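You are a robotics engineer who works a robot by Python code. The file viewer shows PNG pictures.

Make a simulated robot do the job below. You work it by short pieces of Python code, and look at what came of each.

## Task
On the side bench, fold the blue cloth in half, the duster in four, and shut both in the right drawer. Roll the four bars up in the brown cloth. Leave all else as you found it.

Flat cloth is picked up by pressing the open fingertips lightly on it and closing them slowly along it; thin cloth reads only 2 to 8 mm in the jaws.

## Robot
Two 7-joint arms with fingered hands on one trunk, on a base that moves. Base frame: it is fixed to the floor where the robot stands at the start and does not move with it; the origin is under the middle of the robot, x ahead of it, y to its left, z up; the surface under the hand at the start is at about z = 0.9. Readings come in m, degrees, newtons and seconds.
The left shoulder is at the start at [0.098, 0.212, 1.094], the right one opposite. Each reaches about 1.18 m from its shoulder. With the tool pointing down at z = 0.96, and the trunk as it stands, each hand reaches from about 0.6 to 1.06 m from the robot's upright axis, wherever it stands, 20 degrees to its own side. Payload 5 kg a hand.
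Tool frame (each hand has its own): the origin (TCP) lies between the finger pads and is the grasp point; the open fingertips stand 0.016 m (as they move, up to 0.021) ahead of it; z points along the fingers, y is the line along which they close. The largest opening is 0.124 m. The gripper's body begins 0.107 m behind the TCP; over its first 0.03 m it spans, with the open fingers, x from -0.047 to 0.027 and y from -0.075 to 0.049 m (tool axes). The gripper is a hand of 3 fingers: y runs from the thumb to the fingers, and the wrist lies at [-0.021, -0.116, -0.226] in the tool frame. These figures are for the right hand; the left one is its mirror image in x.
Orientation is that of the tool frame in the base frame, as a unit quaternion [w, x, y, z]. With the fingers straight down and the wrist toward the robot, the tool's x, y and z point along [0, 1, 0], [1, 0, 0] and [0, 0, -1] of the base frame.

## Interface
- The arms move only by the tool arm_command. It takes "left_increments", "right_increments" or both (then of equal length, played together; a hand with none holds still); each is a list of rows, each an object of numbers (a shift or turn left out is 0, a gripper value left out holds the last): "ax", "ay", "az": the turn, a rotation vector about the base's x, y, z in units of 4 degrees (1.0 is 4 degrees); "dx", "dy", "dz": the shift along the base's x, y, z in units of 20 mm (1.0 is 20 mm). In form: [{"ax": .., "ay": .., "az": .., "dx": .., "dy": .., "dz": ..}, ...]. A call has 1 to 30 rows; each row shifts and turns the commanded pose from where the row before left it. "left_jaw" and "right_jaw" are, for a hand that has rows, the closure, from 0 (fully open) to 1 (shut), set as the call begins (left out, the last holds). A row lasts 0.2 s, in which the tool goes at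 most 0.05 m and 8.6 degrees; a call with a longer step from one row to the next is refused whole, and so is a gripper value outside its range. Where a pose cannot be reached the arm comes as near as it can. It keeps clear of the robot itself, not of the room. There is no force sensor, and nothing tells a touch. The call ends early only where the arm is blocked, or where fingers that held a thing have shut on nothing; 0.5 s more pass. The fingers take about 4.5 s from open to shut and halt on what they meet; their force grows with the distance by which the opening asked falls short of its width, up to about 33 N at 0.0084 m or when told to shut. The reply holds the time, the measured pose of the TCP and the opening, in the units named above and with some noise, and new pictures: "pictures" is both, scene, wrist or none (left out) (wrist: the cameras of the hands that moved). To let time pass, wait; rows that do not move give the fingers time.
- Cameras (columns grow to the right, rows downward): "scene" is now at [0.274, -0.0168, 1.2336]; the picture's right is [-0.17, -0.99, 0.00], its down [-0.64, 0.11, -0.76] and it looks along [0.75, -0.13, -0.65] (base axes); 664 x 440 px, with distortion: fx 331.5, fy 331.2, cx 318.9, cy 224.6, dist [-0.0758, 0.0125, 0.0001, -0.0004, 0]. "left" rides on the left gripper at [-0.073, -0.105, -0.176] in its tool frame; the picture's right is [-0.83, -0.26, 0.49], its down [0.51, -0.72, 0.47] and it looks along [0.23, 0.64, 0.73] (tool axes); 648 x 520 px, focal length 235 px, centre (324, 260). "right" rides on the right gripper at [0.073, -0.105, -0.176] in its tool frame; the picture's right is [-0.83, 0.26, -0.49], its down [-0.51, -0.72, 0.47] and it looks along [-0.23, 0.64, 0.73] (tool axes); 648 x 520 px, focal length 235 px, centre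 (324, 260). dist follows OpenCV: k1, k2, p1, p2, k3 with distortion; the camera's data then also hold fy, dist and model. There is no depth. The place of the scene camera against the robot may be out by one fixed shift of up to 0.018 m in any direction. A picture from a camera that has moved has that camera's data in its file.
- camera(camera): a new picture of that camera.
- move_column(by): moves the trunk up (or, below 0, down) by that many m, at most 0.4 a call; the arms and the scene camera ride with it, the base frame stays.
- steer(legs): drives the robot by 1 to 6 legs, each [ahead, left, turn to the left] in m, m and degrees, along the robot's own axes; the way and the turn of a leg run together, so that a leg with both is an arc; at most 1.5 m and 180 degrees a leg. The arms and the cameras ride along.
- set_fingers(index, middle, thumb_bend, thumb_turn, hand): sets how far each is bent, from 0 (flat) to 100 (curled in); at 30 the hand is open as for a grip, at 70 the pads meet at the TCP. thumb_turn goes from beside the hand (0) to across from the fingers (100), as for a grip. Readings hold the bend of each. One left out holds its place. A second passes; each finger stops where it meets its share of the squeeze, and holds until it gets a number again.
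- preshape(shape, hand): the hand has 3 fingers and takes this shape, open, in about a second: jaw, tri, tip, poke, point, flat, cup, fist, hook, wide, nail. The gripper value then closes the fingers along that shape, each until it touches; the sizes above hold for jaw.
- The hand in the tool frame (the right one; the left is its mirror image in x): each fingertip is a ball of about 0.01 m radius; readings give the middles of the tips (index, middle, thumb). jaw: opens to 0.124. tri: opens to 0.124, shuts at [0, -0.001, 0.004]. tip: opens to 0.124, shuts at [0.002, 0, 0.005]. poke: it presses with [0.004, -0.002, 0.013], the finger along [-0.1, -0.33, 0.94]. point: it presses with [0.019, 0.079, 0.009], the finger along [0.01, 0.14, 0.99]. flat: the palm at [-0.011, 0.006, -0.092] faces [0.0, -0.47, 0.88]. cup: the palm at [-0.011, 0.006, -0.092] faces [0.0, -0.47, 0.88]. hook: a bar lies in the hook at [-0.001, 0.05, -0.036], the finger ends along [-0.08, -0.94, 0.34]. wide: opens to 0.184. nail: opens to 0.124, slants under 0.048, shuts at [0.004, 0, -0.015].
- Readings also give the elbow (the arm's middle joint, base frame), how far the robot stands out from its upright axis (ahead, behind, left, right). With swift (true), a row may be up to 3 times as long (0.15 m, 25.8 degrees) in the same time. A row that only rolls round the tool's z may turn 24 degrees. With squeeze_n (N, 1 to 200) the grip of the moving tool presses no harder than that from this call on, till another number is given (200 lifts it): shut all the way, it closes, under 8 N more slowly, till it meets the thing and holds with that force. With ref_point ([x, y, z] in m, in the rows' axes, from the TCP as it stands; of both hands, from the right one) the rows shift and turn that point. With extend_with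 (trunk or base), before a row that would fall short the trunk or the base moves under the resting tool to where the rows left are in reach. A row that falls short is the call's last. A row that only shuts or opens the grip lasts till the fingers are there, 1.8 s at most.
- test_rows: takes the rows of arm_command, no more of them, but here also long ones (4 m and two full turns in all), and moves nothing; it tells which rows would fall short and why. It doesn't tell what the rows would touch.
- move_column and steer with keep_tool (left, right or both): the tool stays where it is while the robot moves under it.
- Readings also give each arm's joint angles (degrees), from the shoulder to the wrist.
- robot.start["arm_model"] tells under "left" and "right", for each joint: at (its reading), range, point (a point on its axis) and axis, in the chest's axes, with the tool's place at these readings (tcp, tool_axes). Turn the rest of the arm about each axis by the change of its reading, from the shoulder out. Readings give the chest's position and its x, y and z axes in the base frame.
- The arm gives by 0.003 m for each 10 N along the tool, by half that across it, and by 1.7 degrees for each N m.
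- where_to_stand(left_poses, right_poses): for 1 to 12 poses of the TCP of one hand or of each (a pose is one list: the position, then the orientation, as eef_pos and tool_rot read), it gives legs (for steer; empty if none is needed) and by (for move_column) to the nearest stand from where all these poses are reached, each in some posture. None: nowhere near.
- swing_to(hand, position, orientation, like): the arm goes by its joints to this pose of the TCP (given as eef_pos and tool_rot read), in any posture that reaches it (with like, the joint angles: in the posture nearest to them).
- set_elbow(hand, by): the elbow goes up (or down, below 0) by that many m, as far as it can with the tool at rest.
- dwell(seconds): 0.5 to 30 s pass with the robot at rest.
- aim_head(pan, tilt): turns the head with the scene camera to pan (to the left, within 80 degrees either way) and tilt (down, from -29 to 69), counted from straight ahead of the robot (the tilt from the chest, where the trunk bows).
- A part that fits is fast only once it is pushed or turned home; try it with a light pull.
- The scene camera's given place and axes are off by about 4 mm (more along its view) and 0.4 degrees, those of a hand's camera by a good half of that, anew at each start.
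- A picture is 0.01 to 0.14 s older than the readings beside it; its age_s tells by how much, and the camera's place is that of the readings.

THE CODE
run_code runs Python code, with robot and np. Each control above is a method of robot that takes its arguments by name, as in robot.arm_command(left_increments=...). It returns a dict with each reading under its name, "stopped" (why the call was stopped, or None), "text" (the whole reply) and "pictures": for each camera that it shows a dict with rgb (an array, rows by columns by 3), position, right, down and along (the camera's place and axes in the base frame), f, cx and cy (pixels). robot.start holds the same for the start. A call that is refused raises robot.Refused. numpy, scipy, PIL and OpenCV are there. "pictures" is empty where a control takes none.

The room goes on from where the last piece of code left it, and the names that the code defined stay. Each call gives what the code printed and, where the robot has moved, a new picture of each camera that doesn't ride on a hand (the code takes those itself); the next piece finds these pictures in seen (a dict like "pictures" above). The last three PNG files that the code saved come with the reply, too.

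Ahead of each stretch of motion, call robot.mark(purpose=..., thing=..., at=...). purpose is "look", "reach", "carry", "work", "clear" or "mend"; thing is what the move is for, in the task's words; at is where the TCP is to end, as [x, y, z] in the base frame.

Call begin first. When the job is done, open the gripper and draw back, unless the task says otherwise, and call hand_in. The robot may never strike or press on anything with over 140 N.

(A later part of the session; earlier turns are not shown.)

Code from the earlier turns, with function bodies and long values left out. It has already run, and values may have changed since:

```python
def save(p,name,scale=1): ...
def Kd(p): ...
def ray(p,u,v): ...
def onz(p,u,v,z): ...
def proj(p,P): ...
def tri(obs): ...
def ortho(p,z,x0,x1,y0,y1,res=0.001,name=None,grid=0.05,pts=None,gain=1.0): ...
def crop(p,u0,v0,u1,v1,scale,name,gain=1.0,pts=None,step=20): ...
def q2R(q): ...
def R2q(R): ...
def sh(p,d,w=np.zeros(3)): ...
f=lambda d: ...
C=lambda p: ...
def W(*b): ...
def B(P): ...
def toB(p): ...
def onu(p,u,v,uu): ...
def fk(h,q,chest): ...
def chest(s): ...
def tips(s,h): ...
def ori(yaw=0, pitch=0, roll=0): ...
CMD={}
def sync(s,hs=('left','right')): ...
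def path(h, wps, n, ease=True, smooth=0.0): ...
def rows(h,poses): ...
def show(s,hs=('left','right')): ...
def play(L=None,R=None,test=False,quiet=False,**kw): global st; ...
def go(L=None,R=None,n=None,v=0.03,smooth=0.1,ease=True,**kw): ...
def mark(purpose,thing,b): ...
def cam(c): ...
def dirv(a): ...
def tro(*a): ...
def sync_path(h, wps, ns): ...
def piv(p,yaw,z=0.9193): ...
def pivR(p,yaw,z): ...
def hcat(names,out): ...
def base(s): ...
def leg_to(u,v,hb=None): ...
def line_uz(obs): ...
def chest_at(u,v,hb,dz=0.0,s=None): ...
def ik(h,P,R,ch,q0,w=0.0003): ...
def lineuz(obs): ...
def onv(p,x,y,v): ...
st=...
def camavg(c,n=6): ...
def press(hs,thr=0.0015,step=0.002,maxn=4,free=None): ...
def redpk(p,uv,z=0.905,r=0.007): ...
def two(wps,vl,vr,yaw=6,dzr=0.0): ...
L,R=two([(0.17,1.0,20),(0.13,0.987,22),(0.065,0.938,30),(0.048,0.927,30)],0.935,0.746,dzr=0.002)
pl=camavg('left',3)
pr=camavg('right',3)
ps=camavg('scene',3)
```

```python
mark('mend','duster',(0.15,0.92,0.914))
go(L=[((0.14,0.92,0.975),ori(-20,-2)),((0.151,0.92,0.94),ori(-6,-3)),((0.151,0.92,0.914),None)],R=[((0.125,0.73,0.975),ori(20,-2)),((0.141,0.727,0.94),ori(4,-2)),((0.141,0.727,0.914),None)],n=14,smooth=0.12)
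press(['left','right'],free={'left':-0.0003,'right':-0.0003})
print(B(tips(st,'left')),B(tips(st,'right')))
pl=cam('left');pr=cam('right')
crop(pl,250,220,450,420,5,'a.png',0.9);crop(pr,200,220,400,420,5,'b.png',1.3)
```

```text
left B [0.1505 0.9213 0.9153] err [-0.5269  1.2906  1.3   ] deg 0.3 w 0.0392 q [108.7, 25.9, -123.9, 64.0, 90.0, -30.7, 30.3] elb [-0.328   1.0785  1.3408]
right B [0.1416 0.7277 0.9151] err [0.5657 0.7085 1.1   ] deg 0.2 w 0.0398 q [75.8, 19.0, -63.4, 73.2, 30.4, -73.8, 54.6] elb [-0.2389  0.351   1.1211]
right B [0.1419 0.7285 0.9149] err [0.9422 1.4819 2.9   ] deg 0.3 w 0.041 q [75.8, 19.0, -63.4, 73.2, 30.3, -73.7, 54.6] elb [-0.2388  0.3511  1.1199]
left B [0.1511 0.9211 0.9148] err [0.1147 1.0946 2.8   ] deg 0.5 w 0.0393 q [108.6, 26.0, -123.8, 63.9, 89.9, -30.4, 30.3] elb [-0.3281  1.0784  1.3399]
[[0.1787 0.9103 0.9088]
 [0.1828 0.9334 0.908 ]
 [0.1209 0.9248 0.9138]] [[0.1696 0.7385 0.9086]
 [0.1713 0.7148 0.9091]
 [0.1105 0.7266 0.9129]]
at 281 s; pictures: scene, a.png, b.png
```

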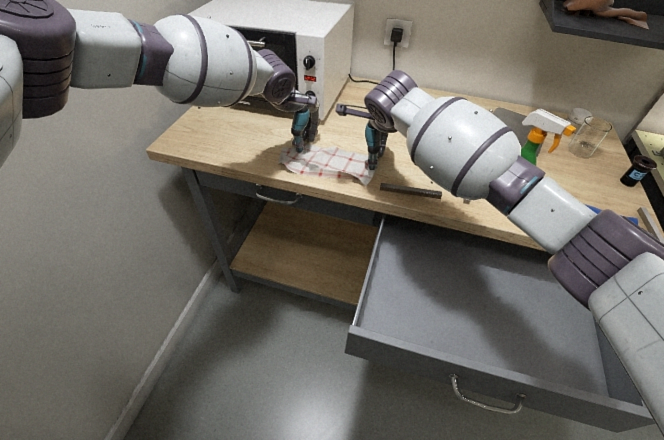

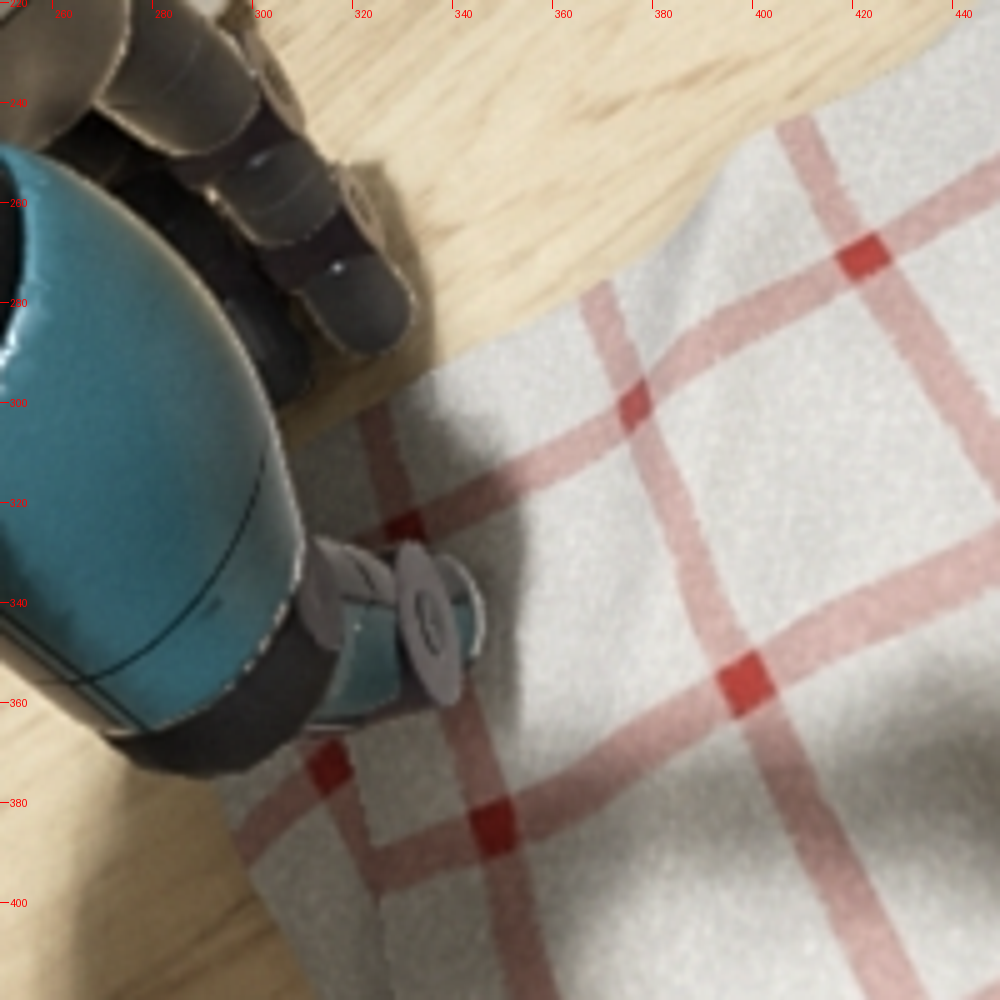

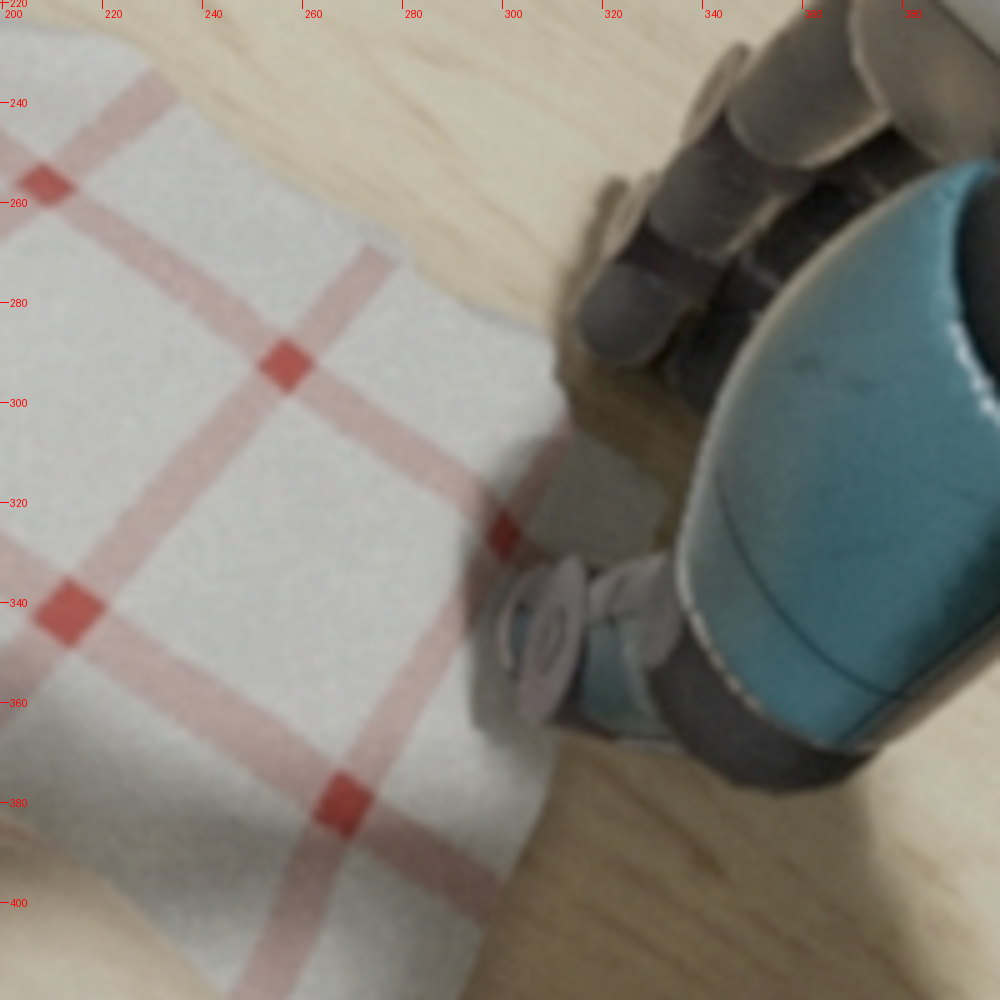

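```python
play(L=[CMD['left']]*9,R=[CMD['right']]*9,left_jaw=1.0,right_jaw=1.0)
mark('mend','duster',(0.13,0.925,0.97))
go(L=[((0.146,0.922,0.94),None),((0.132,0.925,0.97),None)],R=[((0.137,0.727,0.94),None),((0.128,0.729,0.97),None)],n=4,ease=False)
pl=cam('left');pr=cam('right');ps=cam('scene')
crop(pl,250,220,550,470,3.5,'a.png',0.9);crop(pr,100,220,400,470,3.5,'b.png',1.3);crop(ps,260,100,400,200,7,'c.png')
```

```text
left B [0.1506 0.9213 0.9149] err [-0.4283  1.3072  2.9   ] deg 0.3 w 0.0 q [108.6, 25.9, -123.8, 63.9, 90.1, -30.8, 30.1] elb [-0.3278  1.0776  1.3399]
right B [0.1415 0.7279 0.9142] err [0.5324 0.9057 2.2   ] deg 0.2 w 0.0 q [75.8, 18.9, -63.4, 73.0, 30.4, -73.8, 54.5] elb [-0.2388  0.3522  1.12  ]
left B [0.1322 0.9261 0.9707] err [0.2149 1.1193 0.7   ] deg 0.3 w 0.0 q [114.2, 29.6, -124.3, 71.3, 88.7, -33.5, 33.1] elb [-0.3474  1.1025  1.382 ]
right B [0.1292 0.7291 0.97  ] err [ 1.1672  0.064  -0.    ] deg 0.2 w 0.0 q [78.1, 20.2, -62.3, 78.3, 32.3, -79.5, 55.0] elb [-0.2311  0.342   1.14  ]
at 286 s; pictures: scene, a.png, b.png, c.png
```

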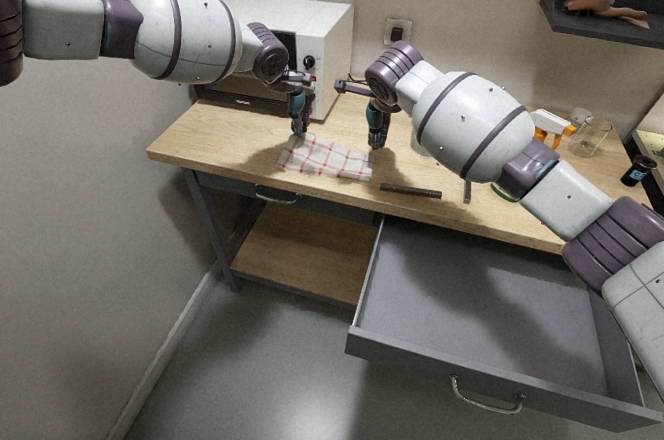

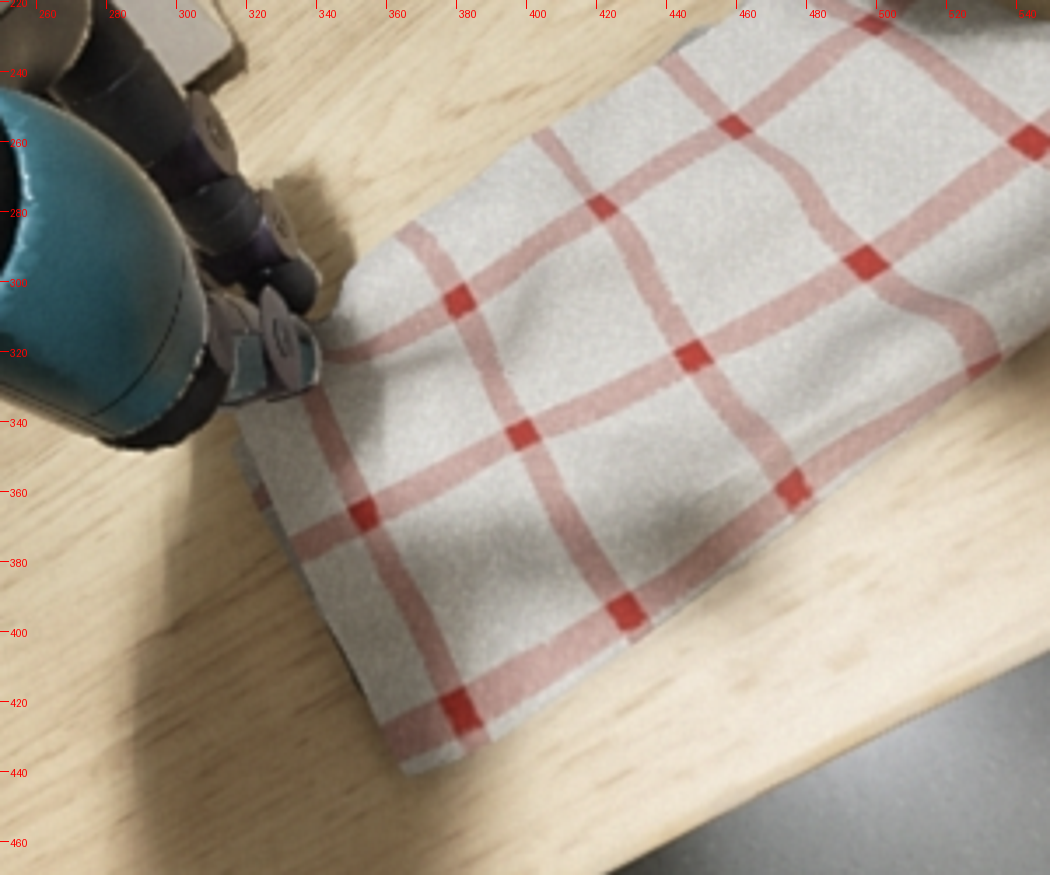

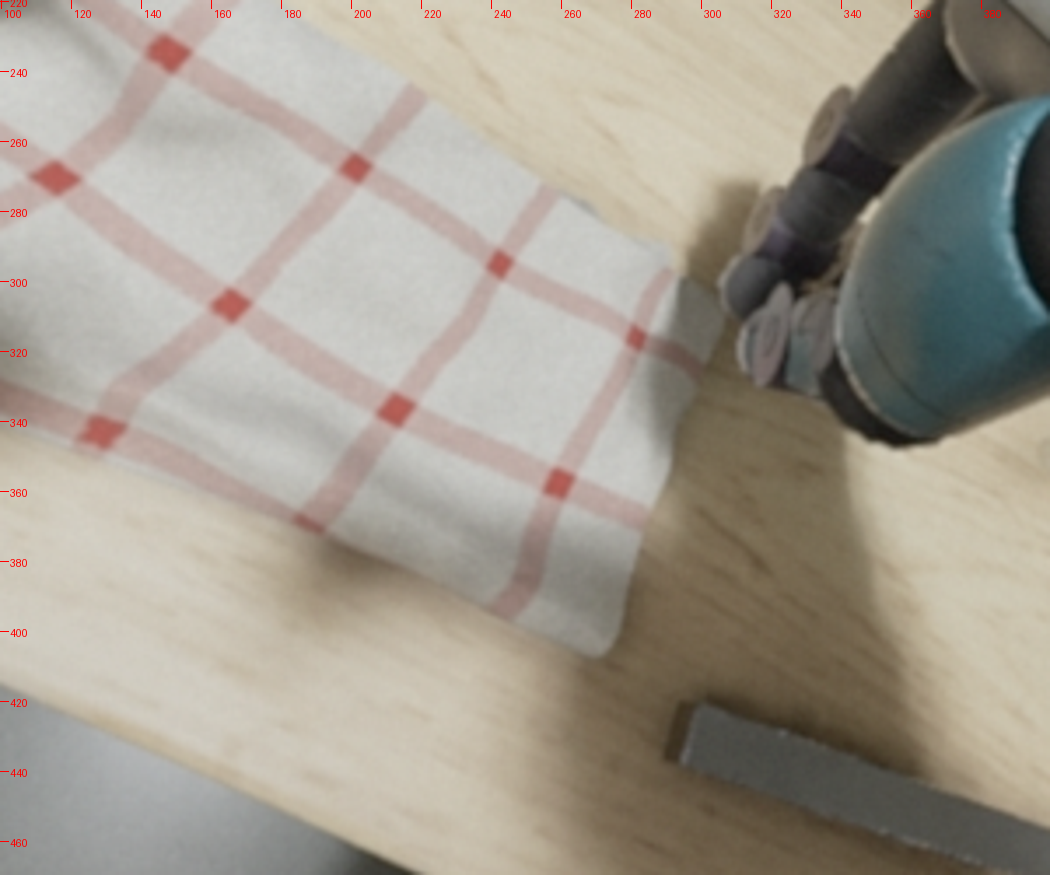

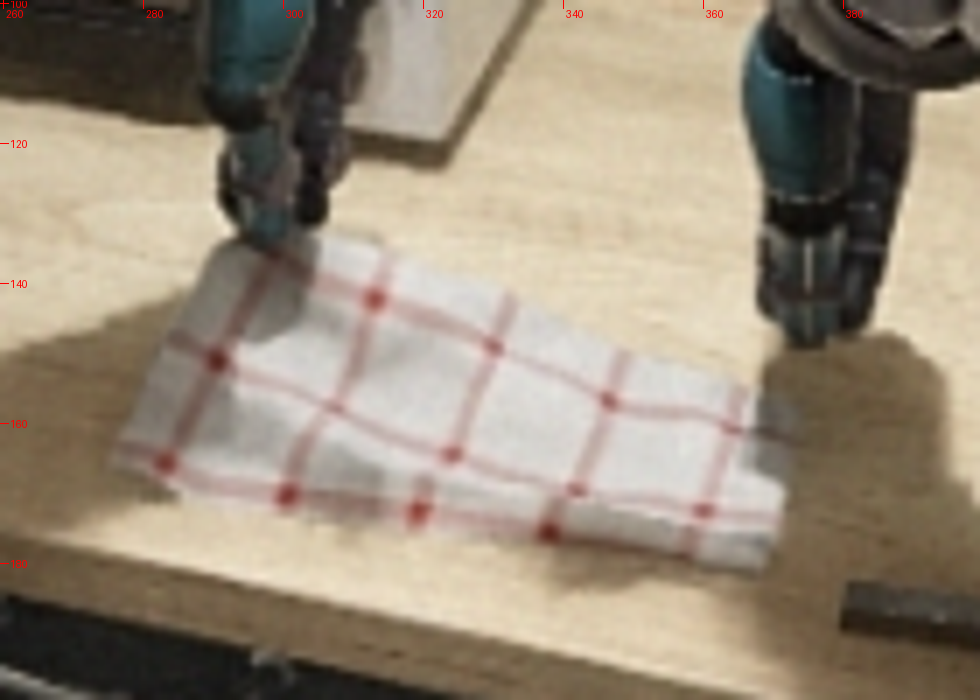

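```python
mark('mend','duster',(0.13,0.968,0.945))
go(L=[((0.115,0.945,0.99),ori(-3,-3)),((0.118,0.97,0.975),ori(3,-6)),((0.13,0.972,0.945),ori(5,-10))],n=9,smooth=0.2)
pl=camavg('left',3);pr=camavg('right',3);ps=camavg('scene',3)
ortho(pl,0.905,-0.02,0.22,0.70,1.04,0.0003,'a.png',grid=0.02)
ortho(pr,0.905,-0.02,0.22,0.70,1.04,0.0003,'b.png',grid=0.02,gain=1.3)
crop(ps,250,100,390,200,7,'c.png')
```

```text
left B [0.1309 0.9731 0.9447] err [ 0.8855  1.0526 -0.3   ] deg 0.2 w 0.0 q [110.2, 28.7, -121.1, 63.3, 91.5, -42.8, 34.7] elb [-0.3412  1.0965  1.3539]
at 289 s; pictures: scene, a.png, b.png, c.png
```

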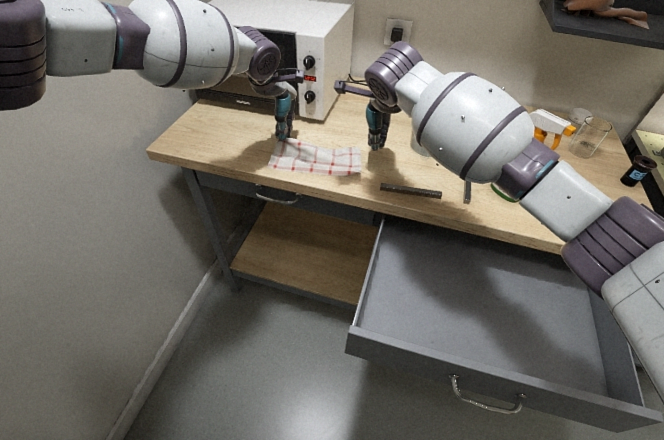

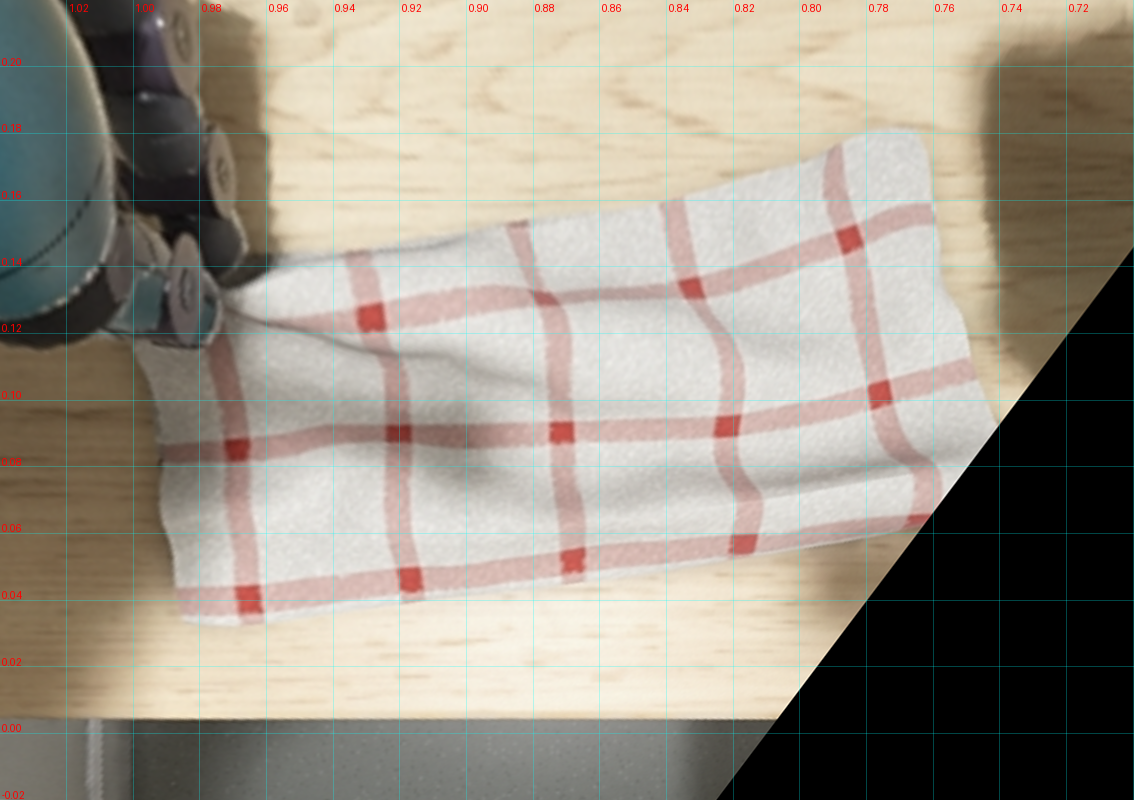

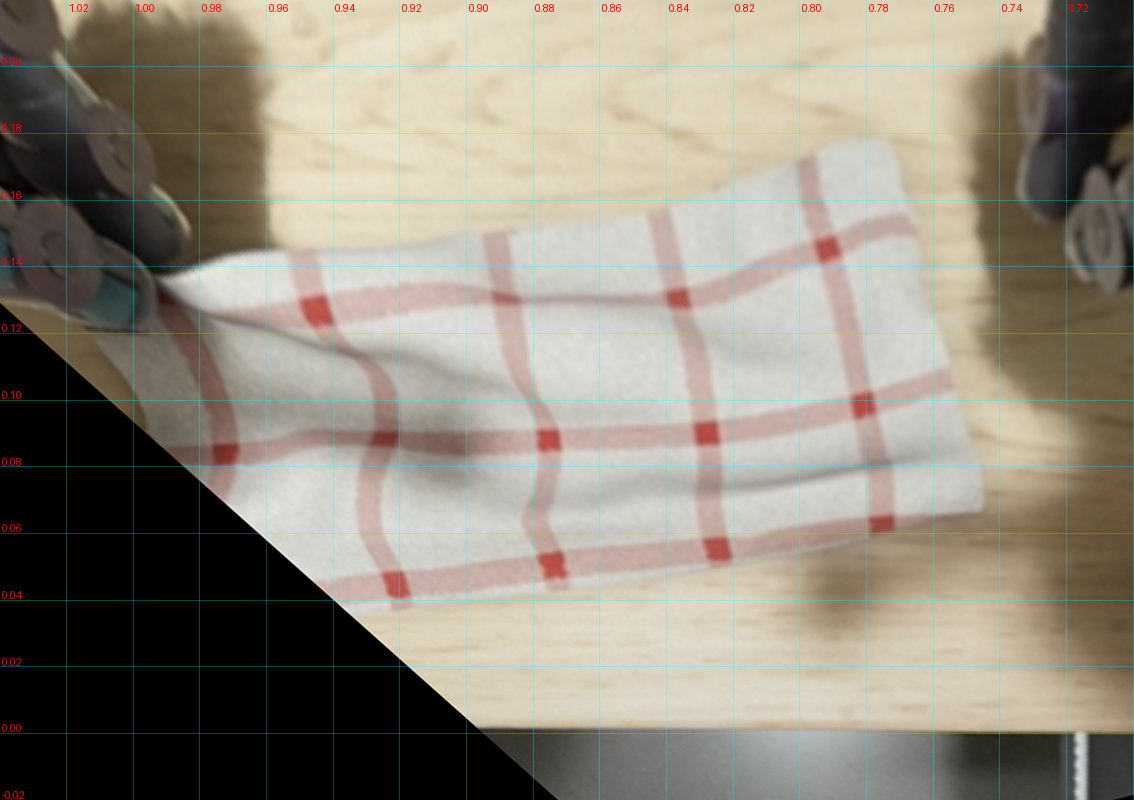

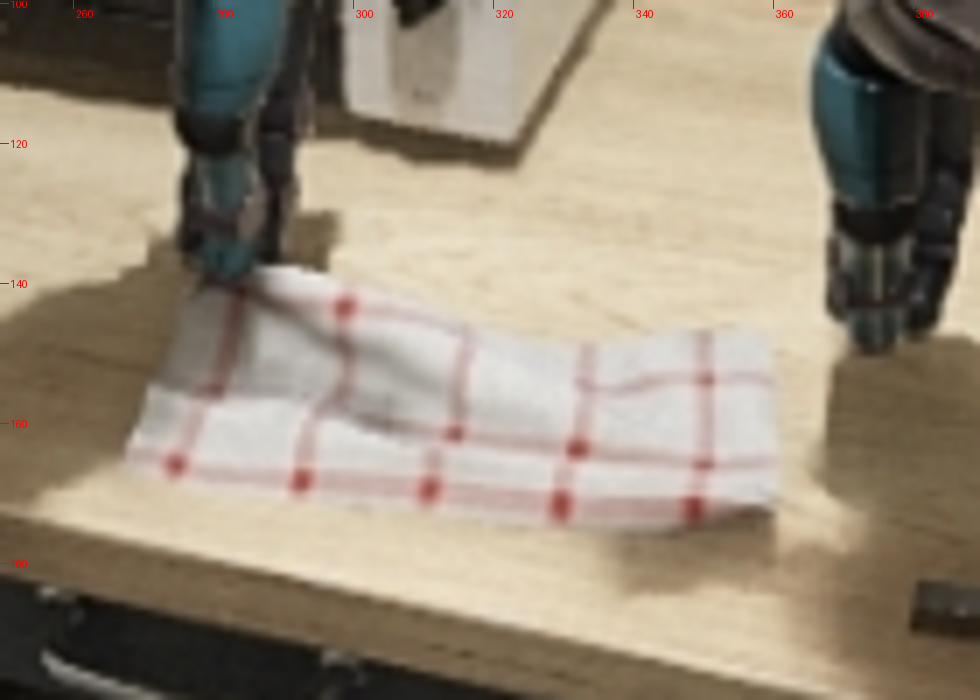

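```python
mark('mend','duster',(0.141,0.972,0.924))
go(L=[((0.141,0.972,0.924),ori(5,-16))],n=3)
play(L=[CMD['left']]*3,left_jaw=0.76,quiet=True)
mark('reach','duster',(0.11,0.96,1.0))
go(L=[((0.143,0.972,0.965),ori(0,-12)),((0.12,0.965,1.005),ori(-70,0))],R=[((0.10,0.74,1.0),ori(30,-2)),((0.075,0.78,1.0),ori(80,0))],n=16,smooth=0.2,left_jaw=0.68,right_jaw=0.68)
pl=camavg('left',3);pr=camavg('right',3);ps=camavg('scene',3)
ortho(pl,0.905,-0.02,0.22,0.70,1.04,0.0003,'a.png',grid=0.02)
ortho(pr,0.905,-0.02,0.22,0.70,1.04,0.0003,'b.png',grid=0.02,gain=1.3)
crop(ps,250,100,390,200,7,'c.png')
```

```text
left B [0.1415 0.9725 0.9232] err [ 0.5232  0.5155 -0.8   ] deg 0.4 w 0.0 q [105.5, 24.0, -117.2, 51.6, 99.0, -49.4, 23.9] elb [-0.3191  1.0627  1.321 ]
left B [0.12   0.9658 1.0044] err [ 0.0335  0.846  -0.6   ] deg 0.1 w 0.0385 q [98.1, 28.1, -88.8, 43.2, 122.6, -69.8, -73.2] elb [-0.3387  1.0879  1.2819]
right B [0.0754 0.7803 1.0002] err [0.3855 0.3283 0.2   ] deg 0.3 w 0.0395 q [81.0, 20.7, -60.4, 71.1, 79.1, -67.7, -30.6] elb [-0.2215  0.3398  1.164 ]
at 295 s; pictures: scene, a.png, b.png, c.png
```

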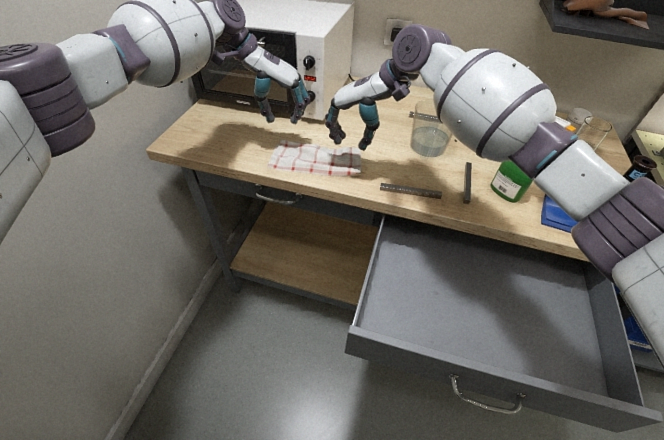

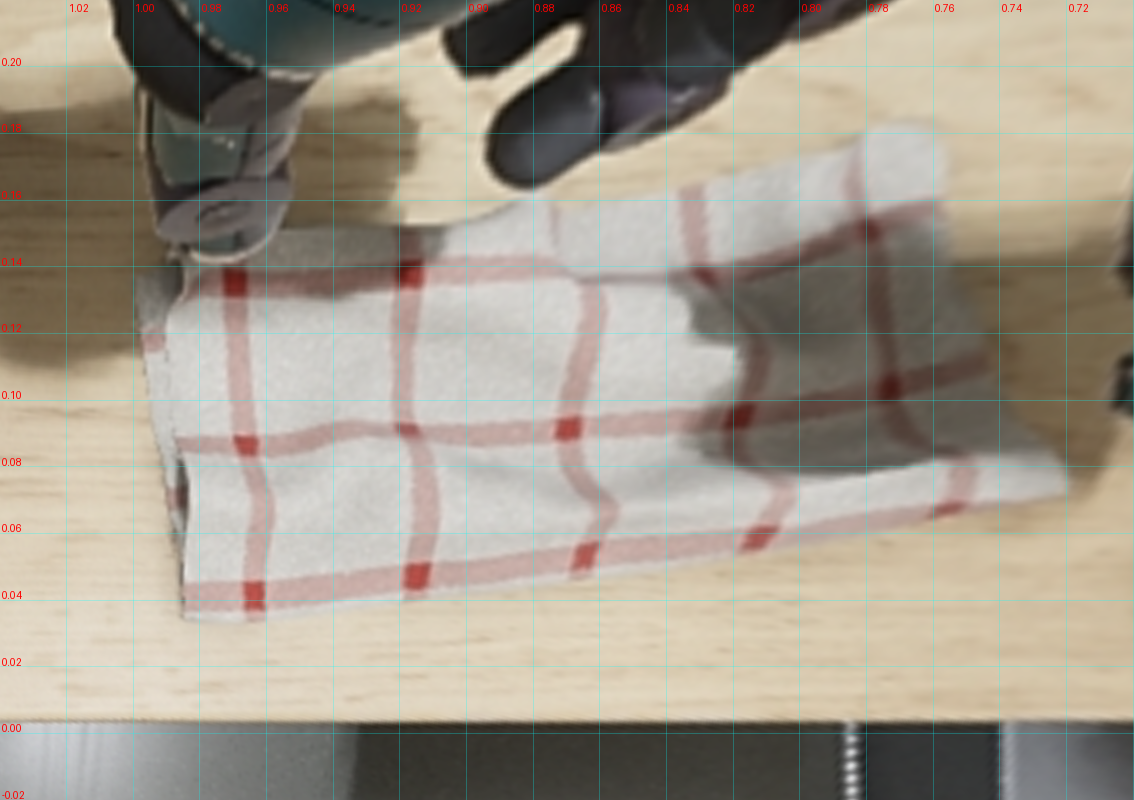

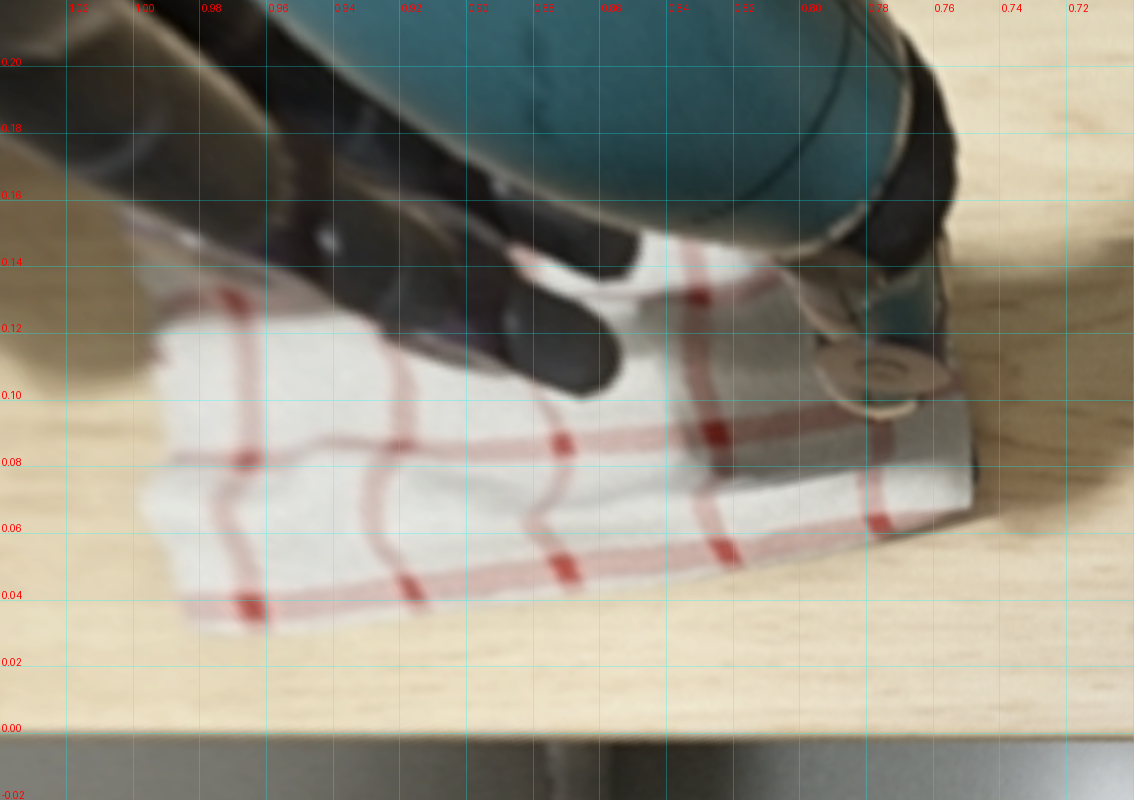

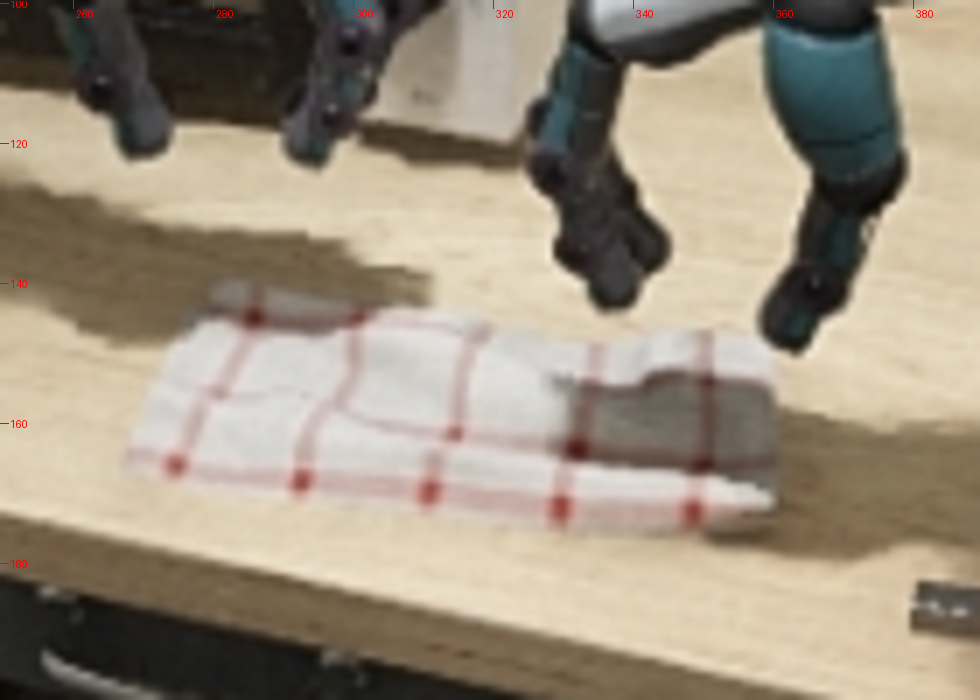

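```python
mark('reach','duster',(0.10,0.87,0.916))
lg=leg_to(-0.655,0.62,10);print(lg)
st=robot.steer(legs=[lg],keep_tool='both'); print(st['stopped'],base(st)); show(st); sync(st)
L=[((0.07,0.92,0.99),ori(-82,0,4)),((0.062,0.868,0.965),ori(-86,0,5))]
R=[((0.135,0.81,0.99),ori(90,0,4)),((0.139,0.875,0.965),ori(94,0,5))]
go(L=L,R=R,n=9,smooth=0.2,test=True)
```

```text
[0.07660456508805433, -0.00390573950247785, 0.21999999999999992]
None (np.float64(-0.6587887590731144), np.float64(0.6201092975588305), 9.88)
left B [0.1204 0.9635 1.0052] err [ 0.4329 -1.5205  0.2   ] deg 0.2 w 0.0385 q [99.0, 39.9, -92.5, 66.4, 121.2, -62.0, -63.6] elb [-0.3257  1.1729  1.2939]
right B [0.0749 0.7778 1.    ] err [-0.1025 -2.188   0.    ] deg 0.2 w 0.0395 q [77.0, 26.7, -60.8, 87.1, 75.5, -67.6, -20.6] elb [-0.1657  0.2975  1.1439]
every row is in reach
left fingertips at the last pose, as now bent (base frame): [[0.639, 0.38, 0.959], [0.663, 0.377, 0.962], [0.653, 0.438, 0.961]]
right fingertips at the last pose, as now bent (base frame): [[0.722, 0.431, 0.96], [0.746, 0.43, 0.958], [0.724, 0.371, 0.961]]
at 298 s; pictures: scene
```

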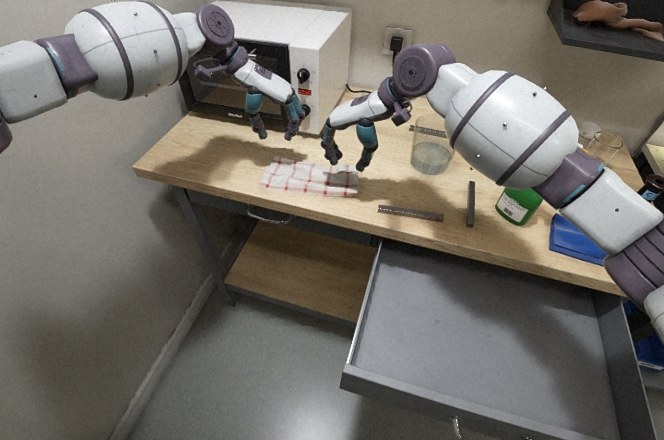

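```python
L=[((0.066,0.955,0.995),ori(-84,0,5)),((0.062,0.868,0.962),ori(-86,0,5))]
R=[((0.138,0.795,0.995),ori(92,0,5)),((0.139,0.875,0.962),ori(94,0,5))]
go(L=L,R=R,n=11,smooth=0.12)
pl=camavg('left',2);pr=camavg('right',2);ps=cam('scene')
ortho(pl,0.906,-0.02,0.22,0.72,1.02,0.0003,'a.png',grid=0.02)
ortho(pr,0.906,-0.02,0.22,0.72,1.02,0.0003,'b.png',grid=0.02,gain=1.3)
crop(ps,180,20,480,220,3.5,'c.png')
```

```text
left B [0.0632 0.8679 0.9612] err [ 1.2373 -0.0718 -0.8   ] deg 0.3 w 0.0385 q [95.7, 40.6, -93.2, 80.9, 116.3, -56.9, -68.8] elb [-0.3336  1.1767  1.273 ]
right B [0.1399 0.8756 0.9614] err [ 0.9303  0.5988 -0.6   ] deg 0.1 w 0.0395 q [82.9, 6.6, -60.4, 49.4, 87.2, -73.2, -50.6] elb [-0.1419  0.4677  1.1729]
at 300 s; pictures: scene, a.png, b.png, c.png
```

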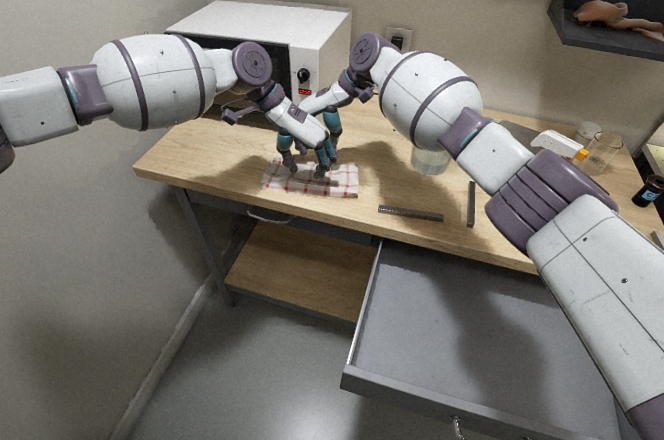

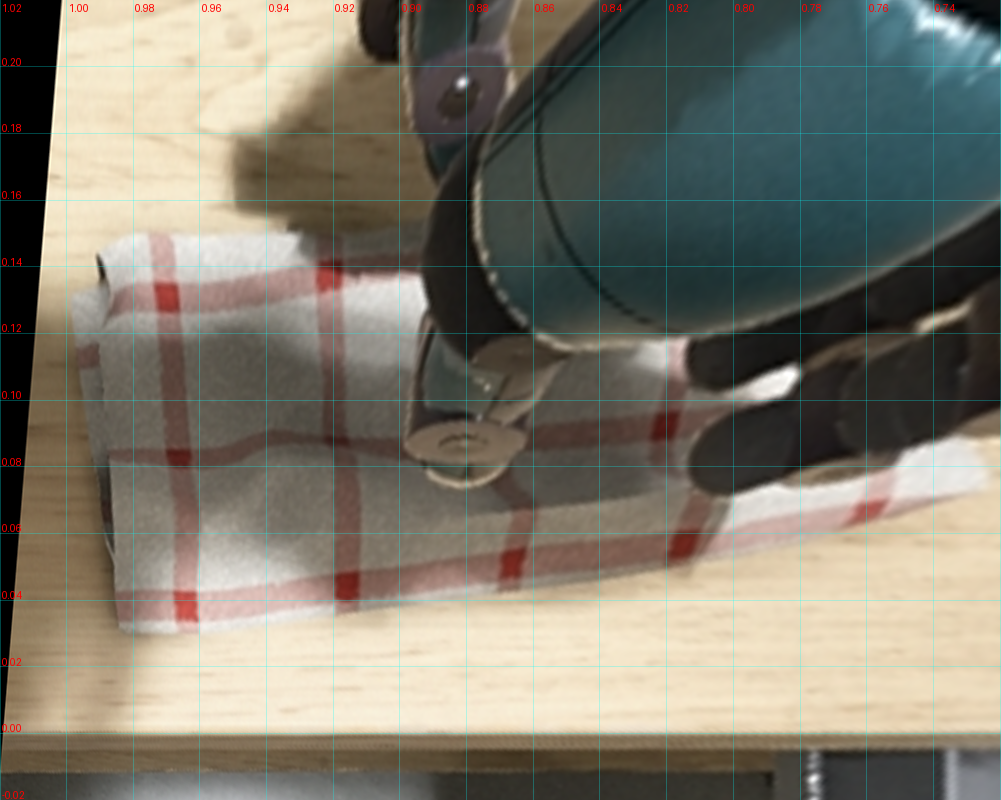

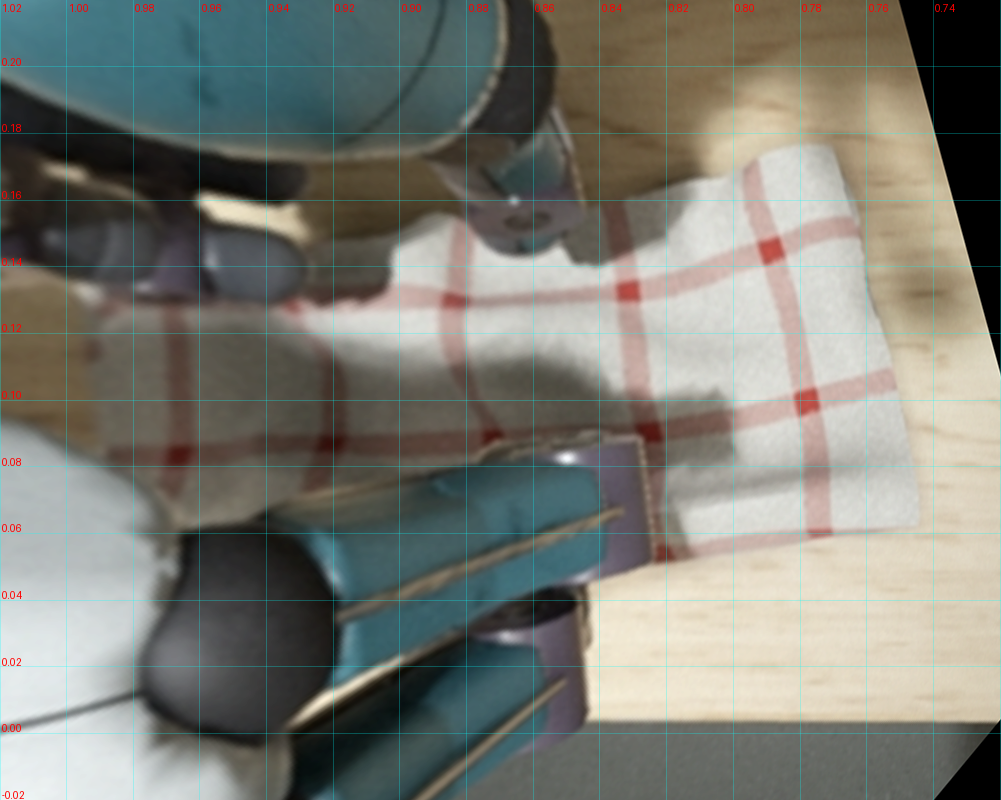

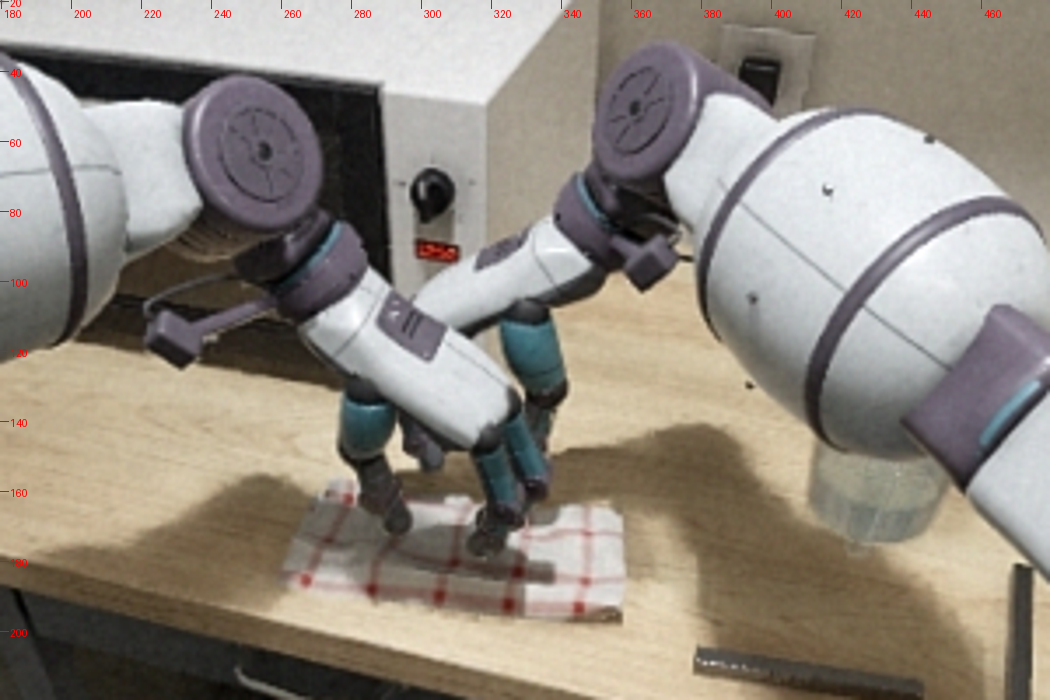

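```python
go(L=[((0.058,0.867,0.918),None)],R=[((0.132,0.878,0.918),None)],n=5)
press(['left','right'],free={'left':-0.0006,'right':-0.0005},thr=0.002)
print(B(tips(st,'left')),B(tips(st,'right')))
play(L=[CMD['left']]*9,R=[CMD['right']]*9,left_jaw=1.0,right_jaw=1.0)
mark('work','duster',(0.095,0.872,0.975))
go(L=[((0.057,0.867,0.975),None)],R=[((0.133,0.878,0.975),None)],n=5,ease=False)
pl=cam('left');pr=cam('right');ps=cam('scene')
crop(pl,200,220,500,470,3.5,'a.png',0.9);crop(pr,150,220,450,470,3.5,'b.png',1.3);crop(ps,240,110,380,210,7,'c.png')
```

```text
left B [0.0588 0.8673 0.9177] err [ 0.7834  0.2779 -0.3   ] deg 0.4 w 0.0385 q [93.0, 40.1, -93.9, 79.8, 115.8, -54.4, -70.9] elb [-0.3341  1.1738  1.2522]
right B [0.1324 0.8786 0.9174] err [ 0.4275  0.5919 -0.6   ] deg 0.2 w 0.0395 q [80.3, 5.9, -60.4, 48.4, 86.0, -71.0, -52.4] elb [-0.1506  0.4724  1.151 ]
left B [0.0588 0.8672 0.9155] err [ 0.8001  0.1793 -0.5   ] deg 0.3 w 0.0385 q [92.8, 40.0, -93.9, 79.7, 115.8, -54.4, -71.0] elb [-0.3338  1.1727  1.2508]
right B [0.1325 0.8786 0.9164] err [0.5262 0.6085 0.4   ] deg 0.2 w 0.0395 q [80.3, 5.9, -60.4, 48.3, 85.9, -70.9, -52.5] elb [-0.1508  0.4726  1.15  ]
left B [0.0585 0.8669 0.9146] err [ 0.5376 -0.0678  0.6   ] deg 0.4 w 0.0386 q [92.7, 40.0, -93.8, 79.6, 115.8, -54.3, -71.1] elb [-0.3337  1.1727  1.2501]
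right B [0.1321 0.8788 0.9154] err [0.0818 0.8378 1.4   ] deg 0.3 w 0.0398 q [80.2, 5.8, -60.4, 48.2, 85.9, -70.8, -52.7] elb [-0.1508  0.4726  1.15  ]
left B [0.0587 0.8665 0.9147] err [ 0.7194 -0.5442  2.7   ] deg 0.3 w 0.0391 q [92.5, 39.9, -93.7, 79.3, 116.0, -54.5, -71.3] elb [-0.3336  1.1718  1.249 ]
right B [0.1322 0.879  0.9149] err [0.1638 0.953  2.9   ] deg 0.4 w 0.0398 q [80.1, 5.8, -60.3, 48.0, 85.9, -70.6, -52.9] elb [-0.1509  0.4734  1.1491]
[[0.0516 0.8371 0.9091]
 [0.0762 0.8383 0.9112]
 [0.0566 0.8976 0.9106]] [[0.1221 0.9065 0.9109]
 [0.1445 0.909  0.9096]
 [0.1345 0.8478 0.9118]]
left B [0.0591 0.8664 0.9154] err [ 1.1304 -0.5763  3.4   ] deg 0.2 w 0.0 q [92.6, 39.8, -93.6, 79.2, 116.0, -54.6, -71.3] elb [-0.3327  1.172   1.2491]
right B [0.1317 0.8786 0.9142] err [-0.2793  0.574   2.2   ] deg 0.2 w 0.0 q [80.1, 5.7, -60.4, 48.0, 85.9, -70.8, -52.7] elb [-0.1509  0.4734  1.1491]
left B [0.0582 0.8672 0.9761] err [1.1918 0.178  1.1   ] deg 0.2 w 0.0 q [96.5, 41.4, -92.5, 82.4, 116.3, -57.7, -67.8] elb [-0.3373  1.1813  1.2769]
right B [0.1326 0.8785 0.9757] err [-0.3586  0.5266  0.7   ] deg 0.2 w 0.0 q [83.3, 7.3, -60.4, 52.3, 87.0, -73.5, -48.1] elb [-0.14    0.4622  1.1741]
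at 309 s; pictures: scene, a.png, b.png, c.png
```

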